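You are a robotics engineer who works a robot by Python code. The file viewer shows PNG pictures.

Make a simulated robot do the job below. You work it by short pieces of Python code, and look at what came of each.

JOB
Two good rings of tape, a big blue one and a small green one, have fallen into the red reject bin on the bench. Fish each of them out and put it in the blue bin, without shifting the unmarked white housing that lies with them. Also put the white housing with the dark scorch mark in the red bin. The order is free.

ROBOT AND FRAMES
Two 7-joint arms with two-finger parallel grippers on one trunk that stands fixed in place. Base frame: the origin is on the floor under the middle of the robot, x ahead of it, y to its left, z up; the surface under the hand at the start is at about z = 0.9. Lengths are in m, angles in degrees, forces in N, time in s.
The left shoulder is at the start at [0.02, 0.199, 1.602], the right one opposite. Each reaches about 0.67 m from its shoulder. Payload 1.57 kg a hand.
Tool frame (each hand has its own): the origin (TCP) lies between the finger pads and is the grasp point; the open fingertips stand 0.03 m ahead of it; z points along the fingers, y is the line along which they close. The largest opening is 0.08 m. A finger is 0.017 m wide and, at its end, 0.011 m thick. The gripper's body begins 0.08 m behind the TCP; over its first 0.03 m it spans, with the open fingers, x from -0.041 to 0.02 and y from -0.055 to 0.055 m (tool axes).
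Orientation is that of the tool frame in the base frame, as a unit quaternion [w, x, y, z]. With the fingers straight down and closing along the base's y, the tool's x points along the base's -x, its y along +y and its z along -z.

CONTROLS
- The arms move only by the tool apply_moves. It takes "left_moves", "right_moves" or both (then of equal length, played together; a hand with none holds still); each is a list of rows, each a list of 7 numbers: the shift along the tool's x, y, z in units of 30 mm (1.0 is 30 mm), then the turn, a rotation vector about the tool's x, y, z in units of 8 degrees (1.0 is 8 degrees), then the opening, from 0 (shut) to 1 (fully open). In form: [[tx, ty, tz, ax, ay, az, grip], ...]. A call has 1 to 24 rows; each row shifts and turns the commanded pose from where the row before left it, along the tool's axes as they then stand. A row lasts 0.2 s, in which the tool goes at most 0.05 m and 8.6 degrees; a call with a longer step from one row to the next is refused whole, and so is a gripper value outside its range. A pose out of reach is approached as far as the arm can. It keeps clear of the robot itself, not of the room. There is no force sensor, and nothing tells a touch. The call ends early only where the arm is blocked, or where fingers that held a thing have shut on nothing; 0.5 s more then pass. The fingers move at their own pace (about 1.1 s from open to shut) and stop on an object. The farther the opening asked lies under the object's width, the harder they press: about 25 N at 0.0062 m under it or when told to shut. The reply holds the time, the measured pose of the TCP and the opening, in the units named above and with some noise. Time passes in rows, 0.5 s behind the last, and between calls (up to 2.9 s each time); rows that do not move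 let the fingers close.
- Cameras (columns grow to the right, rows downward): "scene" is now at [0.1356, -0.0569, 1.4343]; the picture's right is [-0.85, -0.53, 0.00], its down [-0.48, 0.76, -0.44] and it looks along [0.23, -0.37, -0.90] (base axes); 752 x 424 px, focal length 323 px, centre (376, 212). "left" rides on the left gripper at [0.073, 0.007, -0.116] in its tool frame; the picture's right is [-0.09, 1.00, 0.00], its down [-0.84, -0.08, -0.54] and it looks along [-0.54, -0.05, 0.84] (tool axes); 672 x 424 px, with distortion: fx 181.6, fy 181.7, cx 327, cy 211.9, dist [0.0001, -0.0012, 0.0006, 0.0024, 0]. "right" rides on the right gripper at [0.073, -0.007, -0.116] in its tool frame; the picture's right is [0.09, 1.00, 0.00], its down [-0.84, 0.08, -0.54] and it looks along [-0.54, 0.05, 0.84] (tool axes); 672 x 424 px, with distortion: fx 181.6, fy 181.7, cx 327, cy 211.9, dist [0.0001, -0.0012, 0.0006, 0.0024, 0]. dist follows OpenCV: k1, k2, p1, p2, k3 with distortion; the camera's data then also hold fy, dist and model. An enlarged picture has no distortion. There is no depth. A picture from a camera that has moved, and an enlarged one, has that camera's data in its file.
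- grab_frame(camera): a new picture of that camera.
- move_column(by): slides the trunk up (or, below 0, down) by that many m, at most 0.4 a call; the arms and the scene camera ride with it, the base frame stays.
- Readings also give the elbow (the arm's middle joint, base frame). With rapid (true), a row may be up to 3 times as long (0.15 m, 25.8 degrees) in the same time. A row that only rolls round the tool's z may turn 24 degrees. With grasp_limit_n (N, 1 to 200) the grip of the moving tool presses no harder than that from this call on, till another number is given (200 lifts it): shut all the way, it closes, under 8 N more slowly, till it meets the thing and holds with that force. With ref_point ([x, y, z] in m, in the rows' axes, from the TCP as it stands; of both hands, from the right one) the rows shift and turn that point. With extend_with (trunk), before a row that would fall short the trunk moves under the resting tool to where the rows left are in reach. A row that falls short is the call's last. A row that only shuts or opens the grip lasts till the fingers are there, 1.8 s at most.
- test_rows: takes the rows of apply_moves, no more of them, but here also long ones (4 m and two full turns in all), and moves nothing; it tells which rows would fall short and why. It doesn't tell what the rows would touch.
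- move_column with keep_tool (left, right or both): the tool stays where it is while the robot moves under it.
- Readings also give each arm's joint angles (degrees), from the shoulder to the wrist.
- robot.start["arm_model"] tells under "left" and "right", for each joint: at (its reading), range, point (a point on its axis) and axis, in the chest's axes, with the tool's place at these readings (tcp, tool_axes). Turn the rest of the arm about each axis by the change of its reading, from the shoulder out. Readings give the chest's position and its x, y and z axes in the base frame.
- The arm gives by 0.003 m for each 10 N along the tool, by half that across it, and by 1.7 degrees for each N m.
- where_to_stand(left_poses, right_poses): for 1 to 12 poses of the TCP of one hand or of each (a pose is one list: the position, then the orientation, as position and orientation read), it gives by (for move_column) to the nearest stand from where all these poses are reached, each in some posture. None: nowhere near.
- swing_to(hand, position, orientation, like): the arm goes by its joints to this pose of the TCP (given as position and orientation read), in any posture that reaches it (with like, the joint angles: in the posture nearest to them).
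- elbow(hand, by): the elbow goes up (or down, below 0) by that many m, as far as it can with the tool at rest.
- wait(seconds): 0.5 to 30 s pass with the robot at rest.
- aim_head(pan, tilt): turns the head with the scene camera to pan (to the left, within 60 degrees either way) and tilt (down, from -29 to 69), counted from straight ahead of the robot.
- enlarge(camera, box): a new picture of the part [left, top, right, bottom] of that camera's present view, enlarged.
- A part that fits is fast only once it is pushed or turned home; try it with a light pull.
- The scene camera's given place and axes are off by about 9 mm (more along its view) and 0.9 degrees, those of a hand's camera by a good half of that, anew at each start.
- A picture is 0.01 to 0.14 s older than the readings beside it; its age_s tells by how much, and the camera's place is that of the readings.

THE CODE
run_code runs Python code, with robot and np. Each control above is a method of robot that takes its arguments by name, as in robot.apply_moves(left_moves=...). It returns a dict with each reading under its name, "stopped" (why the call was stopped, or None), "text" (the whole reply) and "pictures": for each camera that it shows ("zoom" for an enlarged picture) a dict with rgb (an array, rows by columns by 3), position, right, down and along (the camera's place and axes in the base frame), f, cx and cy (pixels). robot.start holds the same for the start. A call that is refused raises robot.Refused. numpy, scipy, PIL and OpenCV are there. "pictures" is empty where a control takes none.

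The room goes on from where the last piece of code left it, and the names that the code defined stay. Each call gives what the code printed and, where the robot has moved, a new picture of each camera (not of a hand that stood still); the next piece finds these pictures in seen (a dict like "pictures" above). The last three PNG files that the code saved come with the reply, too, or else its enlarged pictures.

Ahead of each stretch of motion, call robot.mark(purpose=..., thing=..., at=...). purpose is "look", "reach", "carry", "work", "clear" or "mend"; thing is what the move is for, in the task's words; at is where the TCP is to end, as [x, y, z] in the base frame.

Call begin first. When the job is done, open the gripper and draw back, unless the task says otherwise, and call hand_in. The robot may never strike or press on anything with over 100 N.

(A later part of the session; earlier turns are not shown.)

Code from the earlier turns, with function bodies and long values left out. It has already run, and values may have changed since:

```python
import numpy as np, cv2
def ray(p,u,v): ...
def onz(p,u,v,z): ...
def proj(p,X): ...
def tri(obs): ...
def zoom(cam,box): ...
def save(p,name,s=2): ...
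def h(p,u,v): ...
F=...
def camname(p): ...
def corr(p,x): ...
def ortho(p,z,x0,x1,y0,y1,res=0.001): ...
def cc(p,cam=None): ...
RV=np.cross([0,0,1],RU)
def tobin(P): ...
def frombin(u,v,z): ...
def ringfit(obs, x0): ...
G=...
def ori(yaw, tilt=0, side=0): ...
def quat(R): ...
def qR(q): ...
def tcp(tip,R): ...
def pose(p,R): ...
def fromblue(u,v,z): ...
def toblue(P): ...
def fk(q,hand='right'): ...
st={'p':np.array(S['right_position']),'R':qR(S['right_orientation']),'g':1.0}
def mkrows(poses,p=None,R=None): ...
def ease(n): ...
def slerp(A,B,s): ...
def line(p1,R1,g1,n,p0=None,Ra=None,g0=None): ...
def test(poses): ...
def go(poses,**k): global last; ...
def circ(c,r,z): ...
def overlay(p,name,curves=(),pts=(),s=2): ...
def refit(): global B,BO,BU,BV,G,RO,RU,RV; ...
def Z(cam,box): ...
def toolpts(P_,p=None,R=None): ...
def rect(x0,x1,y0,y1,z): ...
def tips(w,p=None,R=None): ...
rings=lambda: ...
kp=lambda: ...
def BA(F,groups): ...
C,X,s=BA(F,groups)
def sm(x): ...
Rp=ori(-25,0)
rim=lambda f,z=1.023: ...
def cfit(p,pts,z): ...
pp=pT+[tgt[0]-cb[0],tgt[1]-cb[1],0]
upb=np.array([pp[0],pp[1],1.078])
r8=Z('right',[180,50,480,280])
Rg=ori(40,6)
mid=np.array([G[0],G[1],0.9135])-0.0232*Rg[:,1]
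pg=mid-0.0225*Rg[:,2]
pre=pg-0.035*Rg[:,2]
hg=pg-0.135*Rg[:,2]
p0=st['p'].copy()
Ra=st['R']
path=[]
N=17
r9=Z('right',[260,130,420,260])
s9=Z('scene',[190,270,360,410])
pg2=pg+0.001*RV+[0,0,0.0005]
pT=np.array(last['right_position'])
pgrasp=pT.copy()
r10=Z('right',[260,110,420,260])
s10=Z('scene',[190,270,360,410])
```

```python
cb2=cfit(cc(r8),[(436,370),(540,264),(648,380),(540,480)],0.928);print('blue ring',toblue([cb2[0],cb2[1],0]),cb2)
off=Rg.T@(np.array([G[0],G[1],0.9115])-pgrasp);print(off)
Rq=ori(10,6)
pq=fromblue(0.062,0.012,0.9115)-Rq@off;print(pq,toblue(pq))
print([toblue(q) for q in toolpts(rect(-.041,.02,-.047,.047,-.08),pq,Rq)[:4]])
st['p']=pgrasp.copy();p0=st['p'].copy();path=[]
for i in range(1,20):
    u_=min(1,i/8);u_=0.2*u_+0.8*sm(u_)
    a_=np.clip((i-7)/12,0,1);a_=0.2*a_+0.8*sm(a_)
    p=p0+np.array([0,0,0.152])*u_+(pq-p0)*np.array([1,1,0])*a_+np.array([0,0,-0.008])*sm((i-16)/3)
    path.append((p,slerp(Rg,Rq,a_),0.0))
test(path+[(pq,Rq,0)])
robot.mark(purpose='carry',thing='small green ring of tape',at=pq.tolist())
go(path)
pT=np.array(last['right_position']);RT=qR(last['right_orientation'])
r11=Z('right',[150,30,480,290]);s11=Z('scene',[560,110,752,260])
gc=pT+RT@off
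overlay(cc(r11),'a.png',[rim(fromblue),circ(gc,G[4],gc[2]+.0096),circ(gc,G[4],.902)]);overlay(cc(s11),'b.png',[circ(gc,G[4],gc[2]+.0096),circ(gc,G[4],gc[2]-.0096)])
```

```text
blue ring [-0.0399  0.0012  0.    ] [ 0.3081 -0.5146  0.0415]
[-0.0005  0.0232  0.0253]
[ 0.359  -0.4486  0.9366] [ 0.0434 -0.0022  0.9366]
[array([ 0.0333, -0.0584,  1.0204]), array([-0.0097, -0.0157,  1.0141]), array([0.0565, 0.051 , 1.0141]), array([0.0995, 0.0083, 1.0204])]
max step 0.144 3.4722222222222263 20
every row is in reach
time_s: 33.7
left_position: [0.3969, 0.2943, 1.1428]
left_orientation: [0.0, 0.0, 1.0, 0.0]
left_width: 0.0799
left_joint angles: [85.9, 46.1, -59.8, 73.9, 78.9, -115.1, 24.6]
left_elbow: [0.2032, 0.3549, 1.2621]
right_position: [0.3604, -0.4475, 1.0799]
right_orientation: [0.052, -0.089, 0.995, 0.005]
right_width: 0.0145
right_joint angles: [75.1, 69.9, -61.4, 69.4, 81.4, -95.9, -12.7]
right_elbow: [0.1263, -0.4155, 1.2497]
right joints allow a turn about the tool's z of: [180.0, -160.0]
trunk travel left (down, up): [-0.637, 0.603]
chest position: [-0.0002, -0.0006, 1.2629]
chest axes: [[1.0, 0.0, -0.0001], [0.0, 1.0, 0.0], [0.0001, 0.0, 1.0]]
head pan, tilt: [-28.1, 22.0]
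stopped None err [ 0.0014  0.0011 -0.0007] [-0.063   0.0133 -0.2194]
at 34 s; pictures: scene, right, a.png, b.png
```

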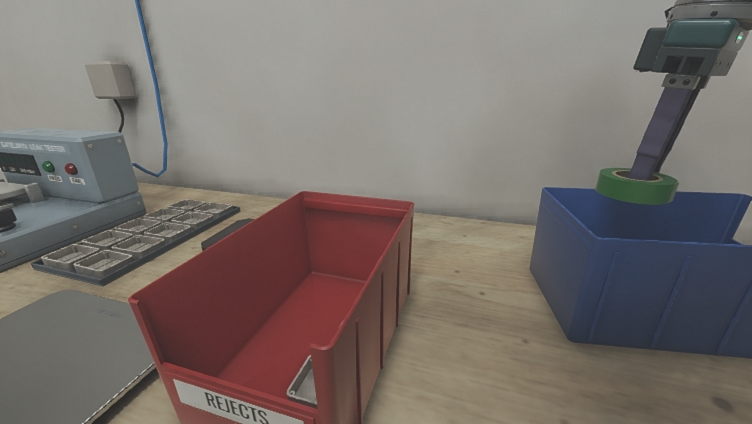

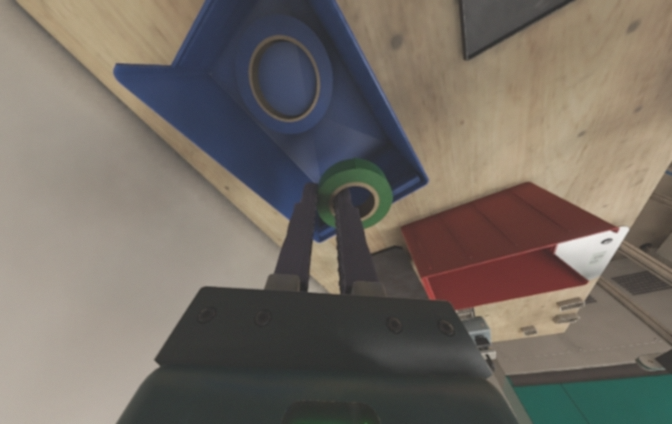

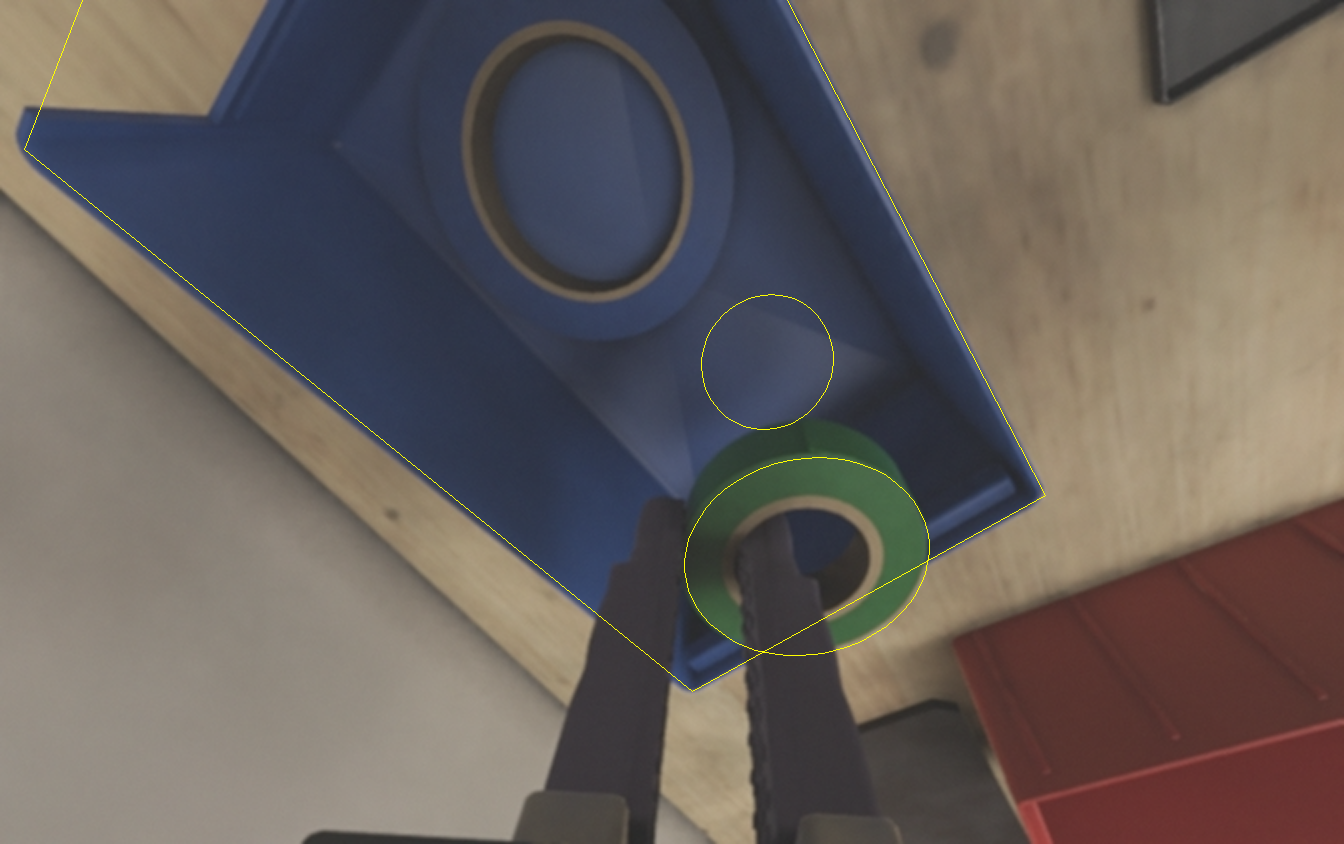

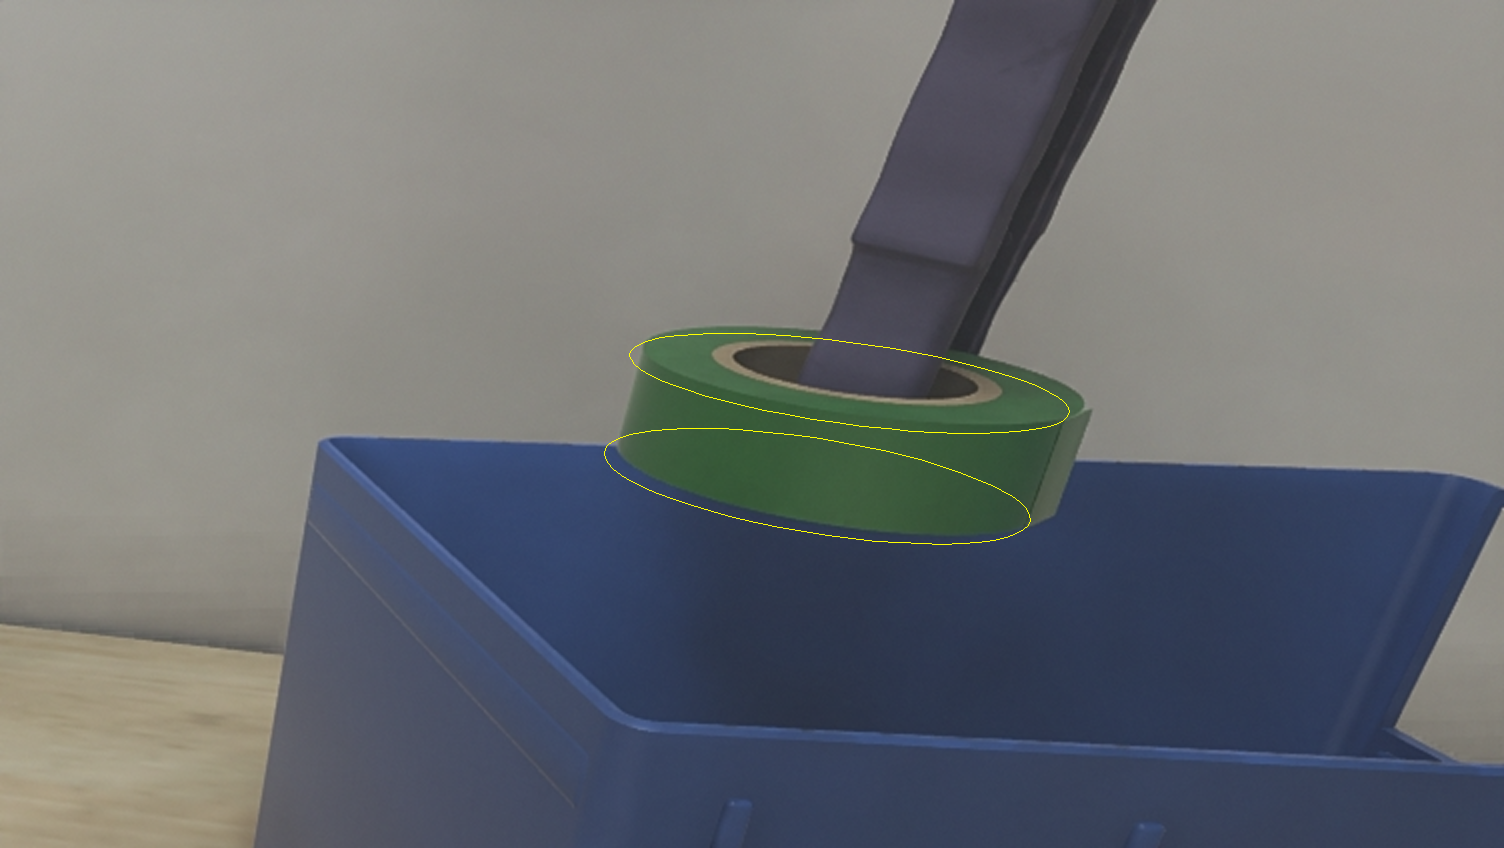

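```python
st['p']=pT.copy();p0=pT.copy();pq2=pq+[0,0,0.0007]
path=[(p0+(pq2-p0)*np.array([sm(s_/.3),sm(s_/.3),s_]),Rq,0.0) for s_ in ease(9)]
go(path)
```

```text
time_s: 36.0
left_position: [0.3969, 0.2942, 1.1429]
left_orientation: [0.0, 0.0, 1.0, 0.0]
left_width: 0.0799
left_joint angles: [86.1, 46.0, -59.8, 73.7, 78.9, -115.4, 24.5]
left_elbow: [0.2034, 0.3581, 1.2628]
right_position: [0.3595, -0.4497, 0.9376]
right_orientation: [0.052, -0.089, 0.995, 0.006]
right_width: 0.0145
right_joint angles: [57.9, 65.3, -70.0, 60.6, 85.3, -69.7, -17.0]
right_elbow: [0.1292, -0.406, 1.2036]
right joints allow a turn about the tool's z of: [190.0, -150.0]
trunk travel left (down, up): [-0.637, 0.603]
chest position: [-0.0007, 0.0002, 1.262]
chest axes: [[1.0, 0.0, 0.0], [0.0, 1.0, 0.0], [0.0, 0.0, 1.0]]
head pan, tilt: [-28.1, 22.0]
stopped None err [ 0.0005 -0.0011  0.0003] [-0.1769  0.0033 -0.2134]
at 36 s; pictures: scene, right
```

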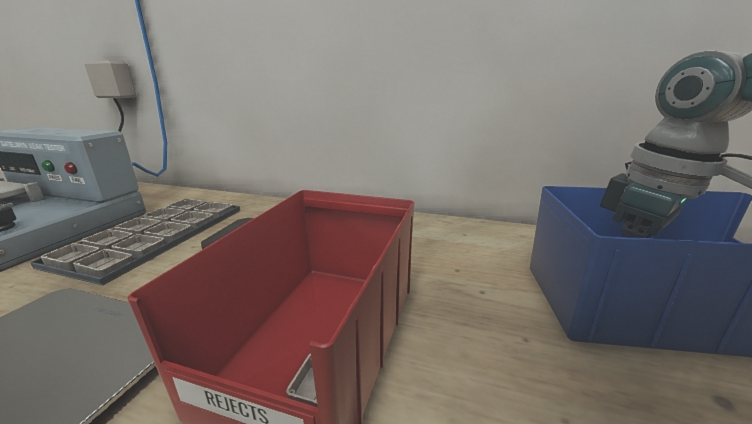

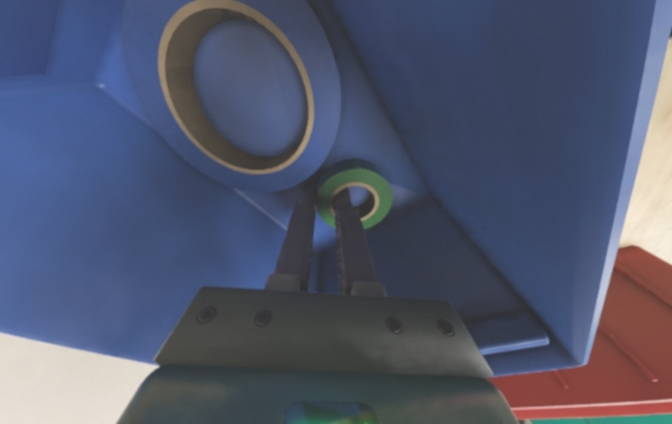

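```python
upg=pq2+[-0.006,-0.001,0.138]
robot.mark(purpose='clear',thing='small green ring of tape',at=upg.tolist())
go([(st['p'],Rq,0.35)]+line(upg,Rq,0.35,6,g0=0.35))
r12=Z('right',[150,10,480,250])
Hc=np.mean([X[k] for k in ['h1','h2','h3','h4']],0);d=X['h1']-X['h2']+X['h4']-X['h3'];hy=np.degrees(np.arctan2(d[1],d[0]));print(Hc,hy)
print({k:v for k,v in robot.grab_frame(camera='scene')['pictures']['scene'].items() if k!='rgb'})
for yaw in [hy,hy+90,hy-90,hy+180]:
  for t in [0,-15,15]:
    R=ori(yaw,t);print(round(yaw),t,robot.where_to_stand(right_poses=[pose(tcp([Hc[0],Hc[1],.904],R),R),pose(tcp([Hc[0],Hc[1],.95],R),R)])['text'])
```

```text
time_s: 38.0
left_position: [0.397, 0.2943, 1.1429]
left_orientation: [0.0, 0.0, 1.0, 0.0]
left_width: 0.0799
left_joint angles: [86.1, 46.0, -59.8, 73.7, 78.9, -115.4, 24.5]
left_elbow: [0.2034, 0.3581, 1.2628]
right_position: [0.3548, -0.4502, 1.0771]
right_orientation: [0.052, -0.084, 0.995, 0.006]
right_width: 0.0287
right_joint angles: [74.6, 72.1, -62.2, 71.8, 82.6, -94.9, -11.8]
right_elbow: [0.1169, -0.4174, 1.2444]
right joints allow a turn about the tool's z of: [180.0, -160.0]
trunk travel left (down, up): [-0.637, 0.603]
chest position: [-0.0007, 0.0002, 1.262]
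chest axes: [[1.0, 0.0, 0.0], [0.0, 1.0, 0.0], [0.0, 0.0, 1.0]]
head pan, tilt: [-28.1, 22.0]
stopped None err [ 0.0018 -0.0006  0.0018] [-0.1471  0.0007  0.3565]
[ 0.0762 -0.1033  0.9132] 22.580312662594498
{'position': array([ 0.1922, -0.0493,  1.16  ]), 'right': array([-0.4704, -0.8825,  0.    ]), 'down': array([-0.3309,  0.1764, -0.9271]), 'along': array([ 0.8181, -0.4361, -0.3749]), 'f': 322.8, 'cx': 376.0, 'cy': 212.0, 'age_s': 0.043}
23 0 by: 0.1
23 -15 by: 0.1
23 15 by: 0.1
113 0 by: 0.1
113 -15 by: 0.1
113 15 by: 0.1
-67 0 by: 0.1
-67 -15 by: 0.1
-67 15 by: 0.1
203 0 by: 0.1
203 -15 by: 0.1
203 15 by: 0.1
at 38 s; pictures: scene, right, 114_zoom.png
```

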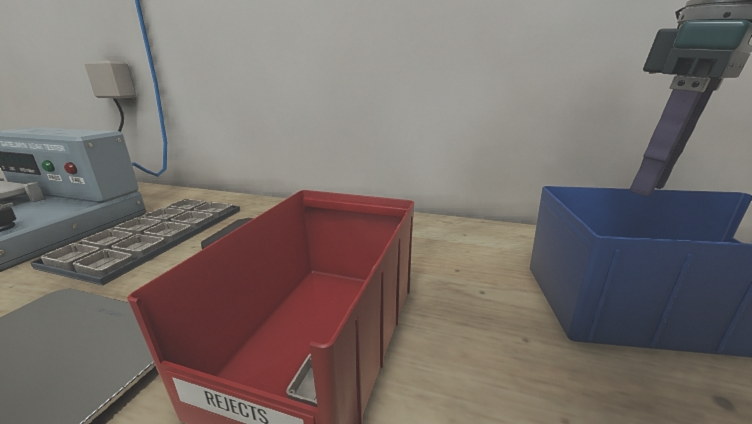

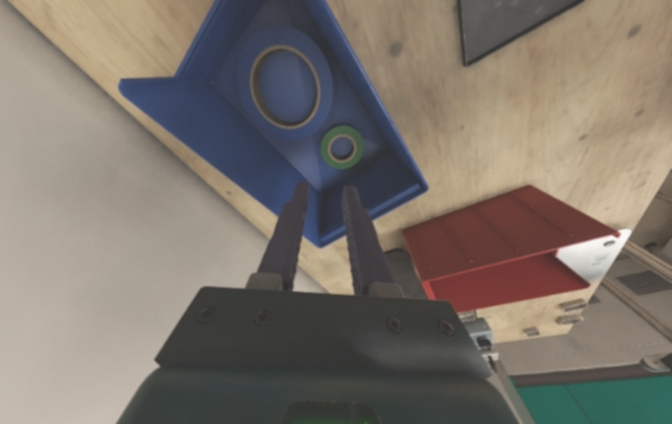

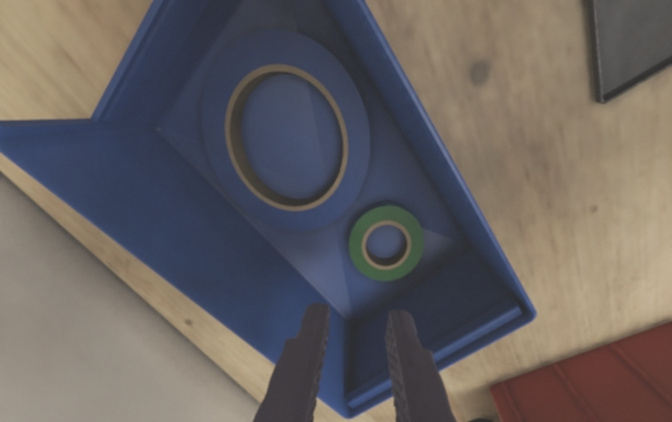

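```python
Rh=ori(hy,8)
ph=np.array([Hc[0],Hc[1],0.9095])-0.025*Rh[:,2];print(ph)
robot.mark(purpose='reach',thing='white housing with the dark scorch mark',at=ph.tolist())
r=robot.move_column(by=0.15,keep_tool='right');print(r['text'],r['stopped'])
st['p']=np.array(r['right_position'])
pre=ph-0.04*Rh[:,2]
p0=st['p'].copy();Ra=st['R'];path=[]
for s_ in ease(14):
    dz=sm((s_-0.45)/0.55)
    path.append((p0+(pre-p0)*np.array([s_,s_,dz]),slerp(Ra,Rh,s_),0.35+(0.85-0.35)*s_))
for p,R,g in path: print(p+0.03*R[:,2],toblue(p+0.03*R[:,2])[:2])
test(path+[(ph,Rh,.85)])
```

```text
[ 0.0729 -0.1046  0.9343]
time_s: 40.8
left_position: [0.3964, 0.295, 1.2907]
left_orientation: [0.0, 0.0, 1.0, 0.0]
left_width: 0.0799
left_joint angles: [86.0, 46.1, -60.0, 73.9, 79.0, -115.1, 24.6]
left_elbow: [0.2034, 0.3534, 1.4104]
right_position: [0.3534, -0.4494, 1.0772]
right_orientation: [0.052, -0.084, 0.995, 0.006]
right_width: 0.0287
right_joint angles: [56.6, 65.6, -71.5, 61.1, 86.1, -67.1, -16.3]
right_elbow: [0.1276, -0.4052, 1.3542]
trunk travel left (down, up): [-0.787, 0.453]
chest position: [0.0003, 0.0004, 1.4126]
chest axes: [[1.0, 0.0, 0.0], [0.0, 1.0, 0.0], [0.0, 0.0, 1.0]]
head pan, tilt: [-28.1, 22.0] None
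[ 0.3467 -0.437   1.0474] [0.0457 0.0145]
[ 0.332  -0.4193  1.0474] [0.0517 0.0367]
[ 0.3133 -0.3967  1.0474] [0.0594 0.065 ]
[ 0.2913 -0.3702  1.0474] [0.0684 0.0982]
[ 0.2669 -0.3408  1.0474] [0.0783 0.1351]
[ 0.2409 -0.3094  1.0474] [0.089  0.1745]
[ 0.2141 -0.277   1.045 ] [0.0999 0.2151]
[ 0.1873 -0.2446  1.0299] [0.1109 0.2557]
[ 0.1613 -0.2133  1.0068] [0.1215 0.295 ]
[ 0.1369 -0.1838  0.9829] [0.1315 0.3319]
[ 0.1149 -0.1573  0.9634] [0.1405 0.3652]
[ 0.0962 -0.1347  0.9509] [0.1481 0.3935]
[ 0.0815 -0.117   0.9453] [0.1541 0.4157]
[ 0.0717 -0.1051  0.9442] [0.1581 0.4306]
max step 0.04679821541063429 1.1994946735499254 15
every row is in reach
at 41 s; pictures: scene, left
```

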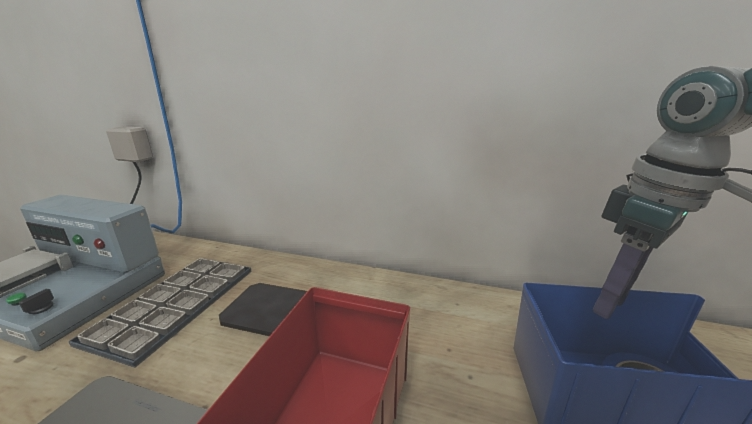

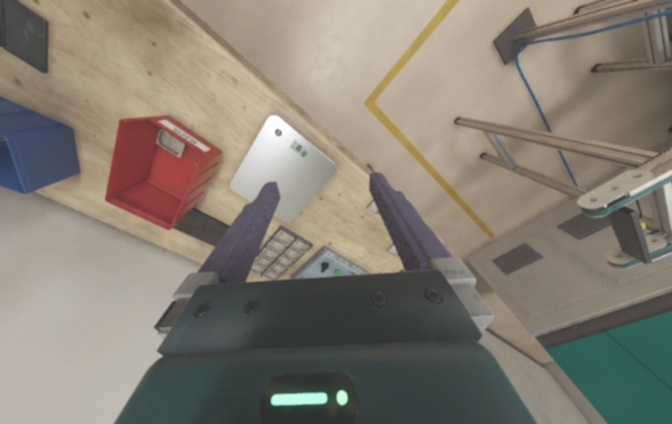

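```python
path=[(p0+(pre-p0)*np.array([s_,s_,sm((s_-0.35)/0.65)]),slerp(Ra,Rh,s_),0.35+(0.80-0.35)*s_) for s_ in ease(15)]
go(path)
pT=np.array(last['right_position']);RT=qR(last['right_orientation'])
r13=Z('right',[240,120,420,240])
overlay(cc(r13),'a.png',tips(.064)+tips(.064,ph,Rh),[X[k] for k in ['h1','h2','h3','h4','hc','hspot']])
```

```text
time_s: 44.4
left_position: [0.3974, 0.2953, 1.2919]
left_orientation: [0.0, 0.0, 1.0, 0.0]
left_width: 0.0799
left_joint angles: [86.0, 46.1, -59.9, 73.9, 79.0, -115.2, 24.6]
left_elbow: [0.2034, 0.3534, 1.4104]
right_position: [0.0662, -0.1078, 0.974]
right_orientation: [0.069, -0.194, 0.979, 0.013]
right_width: 0.0648
right_joint angles: [13.0, 41.2, -98.8, 129.5, -0.6, -85.1, 74.4]
right_elbow: [0.0606, -0.3387, 1.2182]
right joints allow a turn about the tool's z of: [190.0, -290.0]
trunk travel left (down, up): [-0.787, 0.453]
chest position: [0.0003, 0.0004, 1.4127]
chest axes: [[1.0, 0.0, 0.0], [0.0, 1.0, 0.0], [0.0, 0.0, 1.0]]
head pan, tilt: [-28.1, 22.0]
stopped None err [-0.0016 -0.0011  0.0001] [ 0.0982 -0.048   0.1562]
at 44 s; pictures: scene, right, a.png
```

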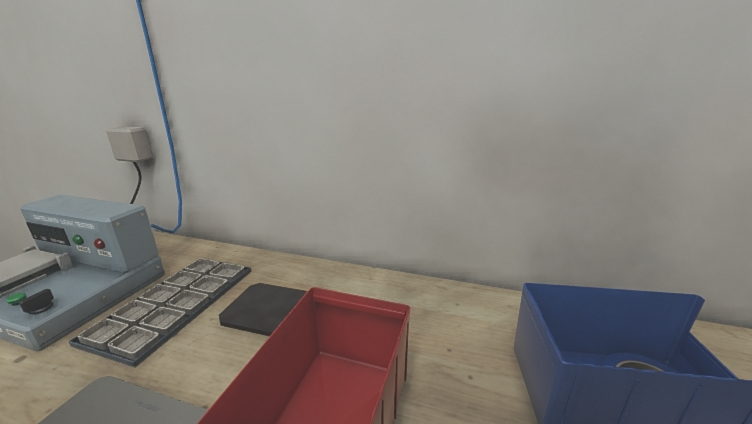

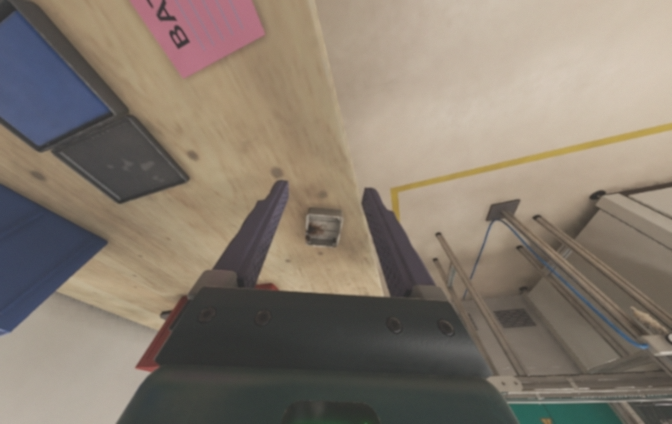

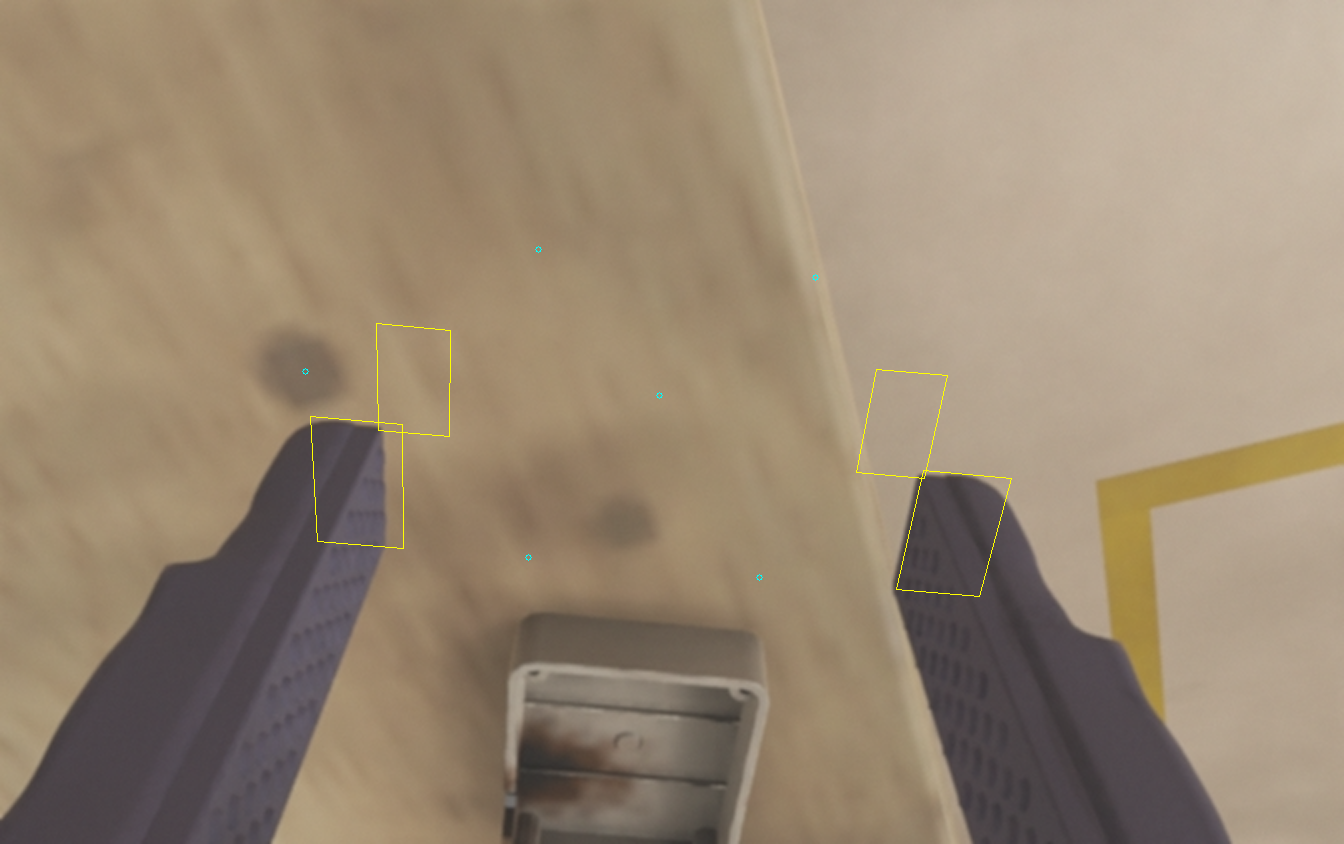

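```python
r14=Z('right',[285,195,365,255])
save(r14,'a.png')
print(onz(cc(r13),627/2,742/2,.9032))
```

```text
[ 0.1453 -0.0736  0.9032]
at 44 s; pictures: a.png
```

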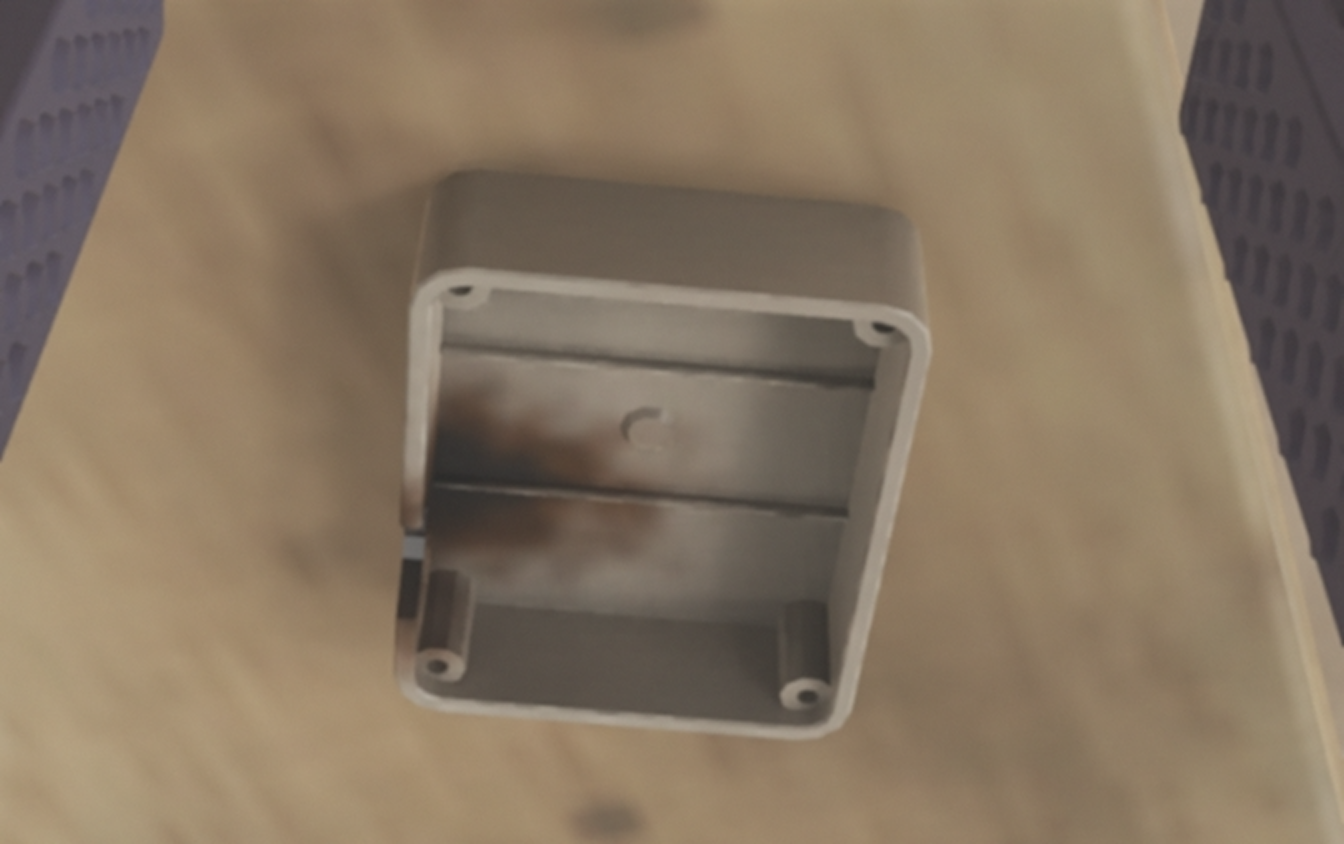

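```python
Hn={k:onz(cc(r14),u/2,v/2,.9132) for k,(u,v) in {'h2':(460,289),'h3':(883,326),'h4':(808,695),'h1':(436,666)}.items()}
for k in Hn: print(k,Hn[k],Hn[k]-X[k])
print([np.linalg.norm(Hn[a]-Hn[b]) for a,b in [('h1','h2'),('h3','h4'),('h2','h3'),('h1','h4')]],[np.linalg.norm(X[a]-X[b]) for a,b in [('h1','h2'),('h2','h3')]])
Hc2=np.mean(list(Hn.values()),0);d=Hn['h1']-Hn['h2']+Hn['h4']-Hn['h3'];hy2=np.degrees(np.arctan2(d[1],d[0]));print(Hc2,hy2)
print('knot',tri([(cc(p),u,v) for p,u,v in F['hspot']]+[(cc(r13),301/2,368/2)]))
st['p']=pT.copy()
Rh2=ori(hy2,8)
ph=np.array([Hc2[0],Hc2[1],0.9092])-0.025*Rh2[:,2]+0.002*ori(hy2)[:,0];print(ph)
pre=ph-0.022*Rh2[:,2]
p0=st['p'].copy()
path=[(p0+(pre-p0)*np.array([s_,s_,s_**2]),slerp(Rh,Rh2,s_),0.8) for s_ in ease(5)]
test(path+[(ph,Rh2,.8)])
```

```text
h2 [ 0.1291 -0.0997  0.9132] [0.0696 0.0308 0.    ]
h3 [ 0.1155 -0.0655  0.9132] [ 0.0702  0.0303 -0.0001]
h4 [ 0.162  -0.0467  0.9132] [ 0.0692  0.0294 -0.0001]
h1 [ 0.1758 -0.0811  0.9132] [ 0.0688  0.0296 -0.    ]
[np.float64(0.050191384611420795), np.float64(0.050149907841727764), np.float64(0.03679460307495289), np.float64(0.03706028549919616)] [np.float64(0.051363779900055966), np.float64(0.03751465032817497)]
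[ 0.1456 -0.0733  0.9132] 21.81488922929859
knot (array([ 0.1003, -0.153 ,  0.8997]), [0.0003, 0.0002, 0.0005, 0.0006])
[ 0.1405 -0.0753  0.934 ]
max step 0.02199999999999997 0.20084710889684862 6
every row is in reach
at 44 s; pictures: scene
```

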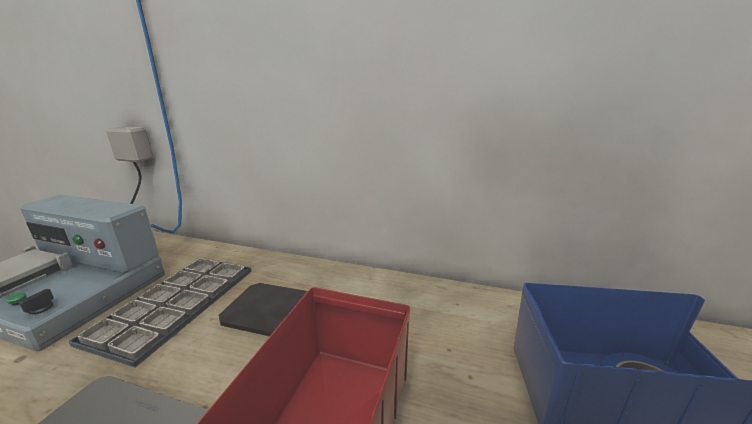

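```python
robot.mark(purpose='reach',thing='white housing with the dark scorch mark',at=ph.tolist())
go(path)
pT=np.array(last['right_position']);RT=qR(last['right_orientation'])
r15=Z('right',[240,115,420,235])
overlay(cc(r15),'a.png',tips(.065)+tips(.065,ph,Rh2),list(Hn.values()))
```

```text
time_s: 45.8
left_position: [0.3974, 0.2953, 1.292]
left_orientation: [0.0, 0.0, 1.0, 0.0]
left_width: 0.0799
left_joint angles: [86.1, 46.1, -59.9, 73.9, 79.0, -115.2, 24.6]
left_elbow: [0.2034, 0.3534, 1.4104]
right_position: [0.1394, -0.0768, 0.9545]
right_orientation: [0.067, -0.191, 0.979, 0.012]
right_width: 0.0648
right_joint angles: [21.9, 31.9, -91.6, 115.9, 13.8, -81.1, 68.1]
right_elbow: [0.0982, -0.3033, 1.209]
right joints allow a turn about the tool's z of: [180.0, -290.0]
trunk travel left (down, up): [-0.787, 0.453]
chest position: [0.0003, 0.0004, 1.4125]
chest axes: [[1.0, 0.0, 0.0], [0.0, 1.0, 0.0], [0.0, 0.0, 1.0]]
head pan, tilt: [-28.1, 22.0]
stopped None err [ 0.0017 -0.0004 -0.0012] [ 0.0839  0.1931 -0.2701]
at 46 s; pictures: scene, right, a.png
```

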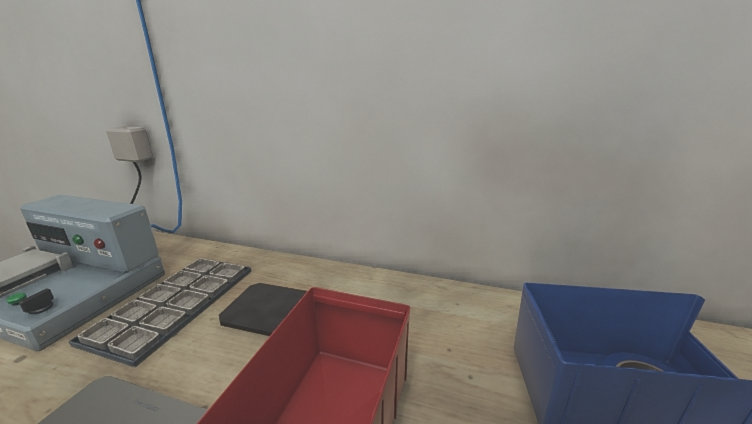

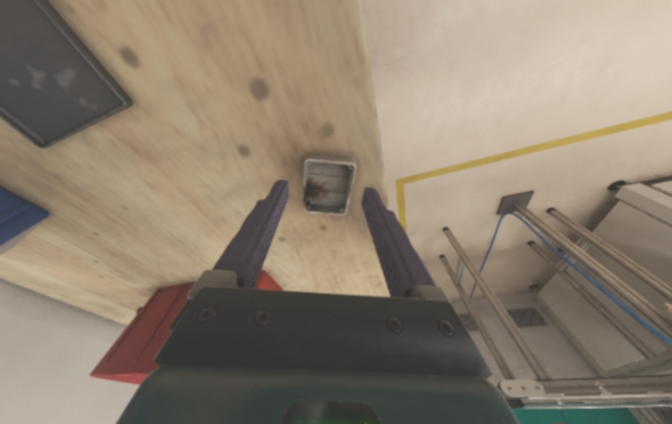

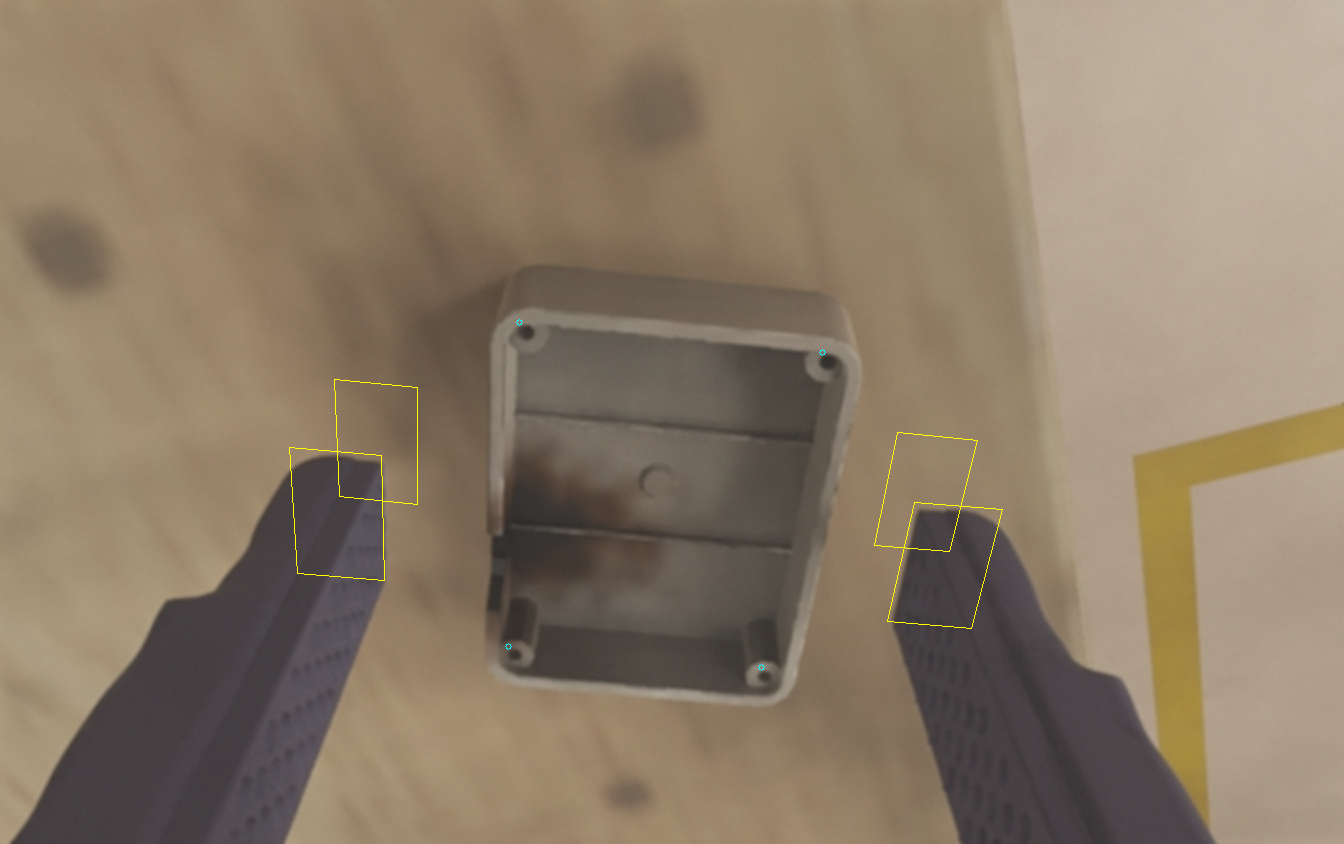

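```python
o14={'h2':(460,289),'h3':(883,326),'h4':(808,695),'h1':(436,666),'hc':(650,430)};o15={'h2':(526,332),'h3':(828,361),'h4':(764,677),'h1':(514,655),'hc':(659,483)}
T={k:tri([h(cc(r14),*o14[k]),h(cc(r15),*o15[k])])[0] for k in o14};print(T)
print('knot',tri([h(cc(r13),625,521),h(cc(r15),656,104)]))
Hc3=np.mean([onz(cc(r15),u/2,v/2,.9125) for k,(u,v) in o15.items() if k!='hc'],0);print(Hc3)
ph=np.array([Hc3[0],Hc3[1],0.9088])-0.025*Rh2[:,2]+0.002*ori(hy2)[:,0];print(ph)
st['p']=pT.copy()
robot.mark(purpose='reach',thing='white housing with the dark scorch mark',at=ph.tolist())
go(line(ph,Rh2,0.76,3)+[(ph,Rh2,0.0)],grasp_limit_n=15)
pT=np.array(last['right_position']);RT=qR(last['right_orientation']);phg=pT.copy()
r16=Z('right',[240,130,420,250])
```

```text
{'h2': array([ 0.1316, -0.0984,  0.9101]), 'h3': array([ 0.1172, -0.0638,  0.9108]), 'h4': array([ 0.1667, -0.0436,  0.9086]), 'h1': array([ 0.181 , -0.0789,  0.9084]), 'hc': array([ 0.1493, -0.0709,  0.8988])}
knot (array([ 0.1042, -0.0948,  0.8958]), [0.0004, 0.0004])
[ 0.147  -0.0717  0.9125]
[ 0.1419 -0.0738  0.9336]
time_s: 47.7
left_position: [0.3974, 0.2953, 1.292]
left_orientation: [0.0, 0.0, 1.0, 0.0]
left_width: 0.0799
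left_joint angles: [86.1, 46.1, -59.9, 73.9, 79.0, -115.2, 24.6]
left_elbow: [0.2034, 0.3534, 1.4104]
right_position: [0.1432, -0.0732, 0.9343]
right_orientation: [0.068, -0.188, 0.98, 0.012]
right_width: 0.0456
right_joint angles: [20.7, 29.8, -91.6, 109.2, 12.8, -76.6, 67.6]
right_elbow: [0.0966, -0.2961, 1.2045]
right joints allow a turn about the tool's z of: [170.0, -290.0]
trunk travel left (down, up): [-0.787, 0.453]
chest position: [0.0003, 0.0004, 1.4125]
chest axes: [[1.0, 0.0, 0.0], [0.0, 1.0, 0.0], [0.0, 0.0, 1.0]]
head pan, tilt: [-28.1, 22.0]
stopped None err [0.0013 0.0006 0.0007] [0.1306 0.0841 0.0868]
at 48 s; pictures: scene, right, 142_zoom.png
```

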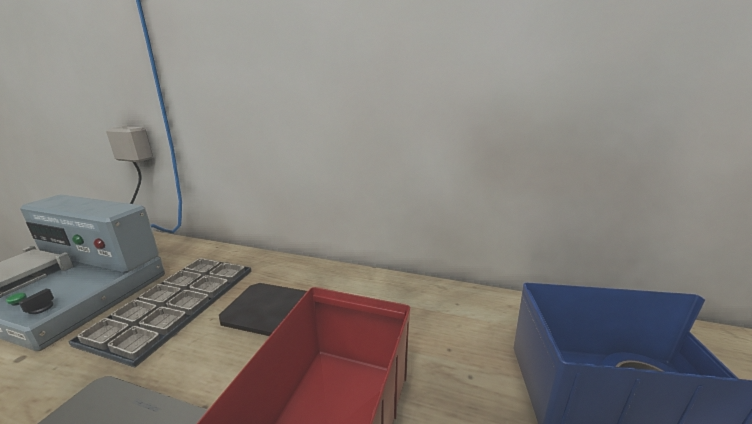

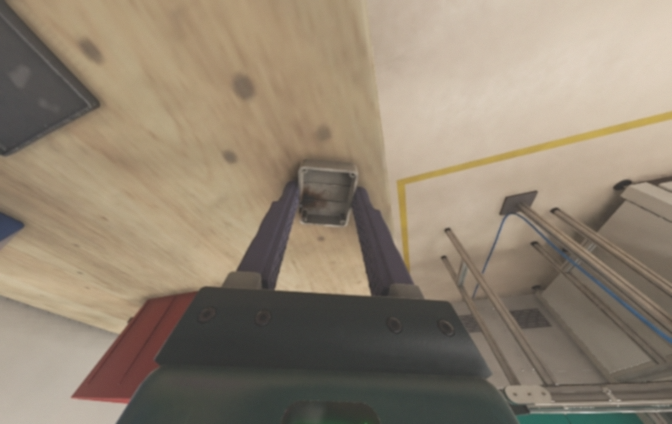

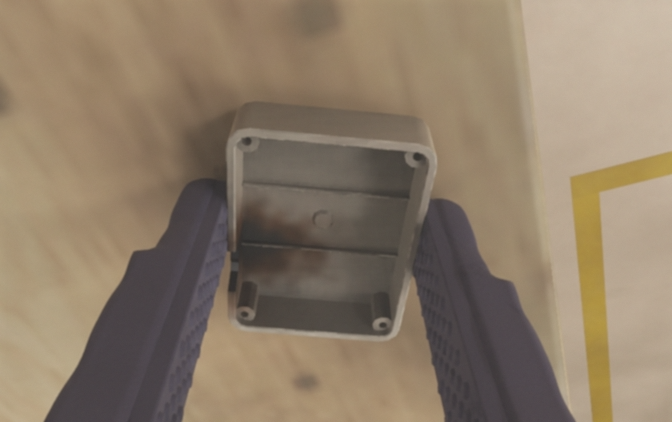

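```python
from scipy.interpolate import PchipInterpolator
offh=Rh2.T@(np.array([Hc3[0],Hc3[1],.900])-phg)
Rr=ori(25,8)
pr=frombin(0.028,0.0,0.9025)-Rr@offh;print(pr,tobin(pr))
print([tobin(q) for q in toolpts(rect(-.041,.02,-.05,.05,-.08),pr,Rr)[:4]]);print([tobin(q) for q in tips(.06,pr,Rr)[0][:4]])
st['p']=phg.copy()
W=np.array([phg,phg+[0.004,-0.006,0.028],[0.19,-0.145,1.0],[0.275,-0.195,1.07],[0.37,-0.18,1.088],[pr[0],pr[1],1.083]])
L=np.r_[0,np.cumsum(np.linalg.norm(np.diff(W,axis=0),axis=1))];sp=PchipInterpolator(L/L[-1],W)
path=[(sp(s_),slerp(Rh2,Rr,s_),0.0) for s_ in ease(17)]
for p,R,g in path: print(p,tobin(p+R@offh))
test(path)
```

```text
[ 0.4806 -0.1402  0.9368] [ 0.0266 -0.0038  0.9368]
[array([0.0836, 0.0068, 1.0217]), array([ 0.063 , -0.05  ,  1.0132]), array([-0.031 , -0.0159,  1.0132]), array([-0.0104,  0.0409,  1.0217])]
[array([0.0026, 0.0182, 0.9083]), array([-0.0031,  0.0024,  0.9059]), array([-0.0134,  0.0061,  0.9059]), array([-0.0077,  0.022 ,  0.9083])]
[ 0.1444 -0.0749  0.9477] [-0.2555 -0.1921  0.9134]
[ 0.1474 -0.0795  0.9629] [-0.2501 -0.1932  0.9286]
[ 0.1546 -0.092   0.9747] [-0.2362 -0.1969  0.9404]
[ 0.1678 -0.115   0.9849] [-0.2105 -0.2037  0.9506]
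[ 0.1853 -0.14    0.9963] [-0.1805 -0.2091  0.962 ]
[ 0.2044 -0.1585  1.0137] [-0.154  -0.2086  0.9794]
[ 0.2269 -0.1769  1.0364] [-0.1251 -0.2057  1.0021]
[ 0.2525 -0.1908  1.0582] [-0.0971 -0.1973  1.0239]
[ 0.2808 -0.1949  1.0719] [-0.0743 -0.1801  1.0376]
[ 0.3137 -0.1913  1.0808] [-0.0537 -0.1543  1.0465]
[ 0.348  -0.1847  1.0867] [-0.034  -0.1254  1.0524]
[ 0.3793 -0.1778  1.088 ] [-0.0168 -0.0984  1.0537]
[ 0.4073 -0.1699  1.0878] [-0.0027 -0.0729  1.0535]
[ 0.4321 -0.1611  1.0871] [ 0.0086 -0.0492  1.0528]
[ 0.4529 -0.1527  1.0859] [ 0.0173 -0.0285  1.0516]
[ 0.4693 -0.1454  1.0844] [ 0.0237 -0.0118  1.0501]
[ 0.4806 -0.1402  1.083 ] [ 0.028  -0.      1.0487]
max step 0.03690116470948197 0.24804058230620363 17
every row is in reach
at 48 s; pictures: scene
```

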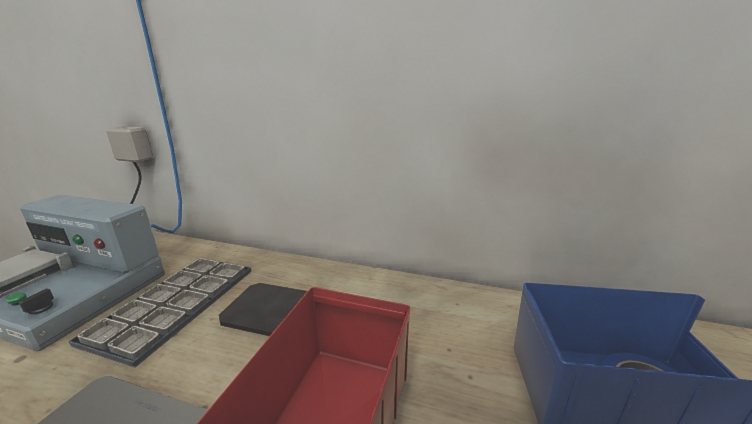

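```python
robot.mark(purpose='carry',thing='white housing with the dark scorch mark',at=pr.tolist())
go(path)
pT=np.array(last['right_position']);RT=qR(last['right_orientation'])
r17=Z('right',[170,60,480,300])
print(tobin(pT+RT@offh))
overlay(cc(r17),'a.png',[rim(frombin)]+tips(.06,np.array([pT[0],pT[1],pr[2]]),RT),kp())
r18=Z('right',[240,130,420,250]);save(r18,'b.png',1)
```

```text
time_s: 51.6
left_position: [0.3974, 0.2953, 1.2919]
left_orientation: [0.0, 0.0, 1.0, 0.0]
left_width: 0.0799
left_joint angles: [85.9, 46.2, -59.9, 74.0, 79.0, -115.1, 24.6]
left_elbow: [0.2034, 0.3534, 1.4104]
right_position: [0.4791, -0.1394, 1.0823]
right_orientation: [0.07, -0.215, 0.974, 0.014]
right_width: 0.0456
right_joint angles: [67.8, 11.2, -69.5, 38.4, 64.0, -74.4, 0.1]
right_elbow: [0.2433, -0.2196, 1.3309]
right joints allow a turn about the tool's z of: [180.0, -170.0]
trunk travel left (down, up): [-0.787, 0.453]
chest position: [0.0001, -0.0001, 1.4133]
chest axes: [[1.0, 0.0, 0.0], [0.0, 1.0, 0.0], [0.0, 0.0, 1.0]]
head pan, tilt: [-28.1, 22.0]
stopped None err [-0.0015  0.0008 -0.0007] [ 0.1767 -0.1855  0.092 ]
[ 0.0265 -0.0005  1.048 ]
at 52 s; pictures: scene, right, a.png, b.png
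```

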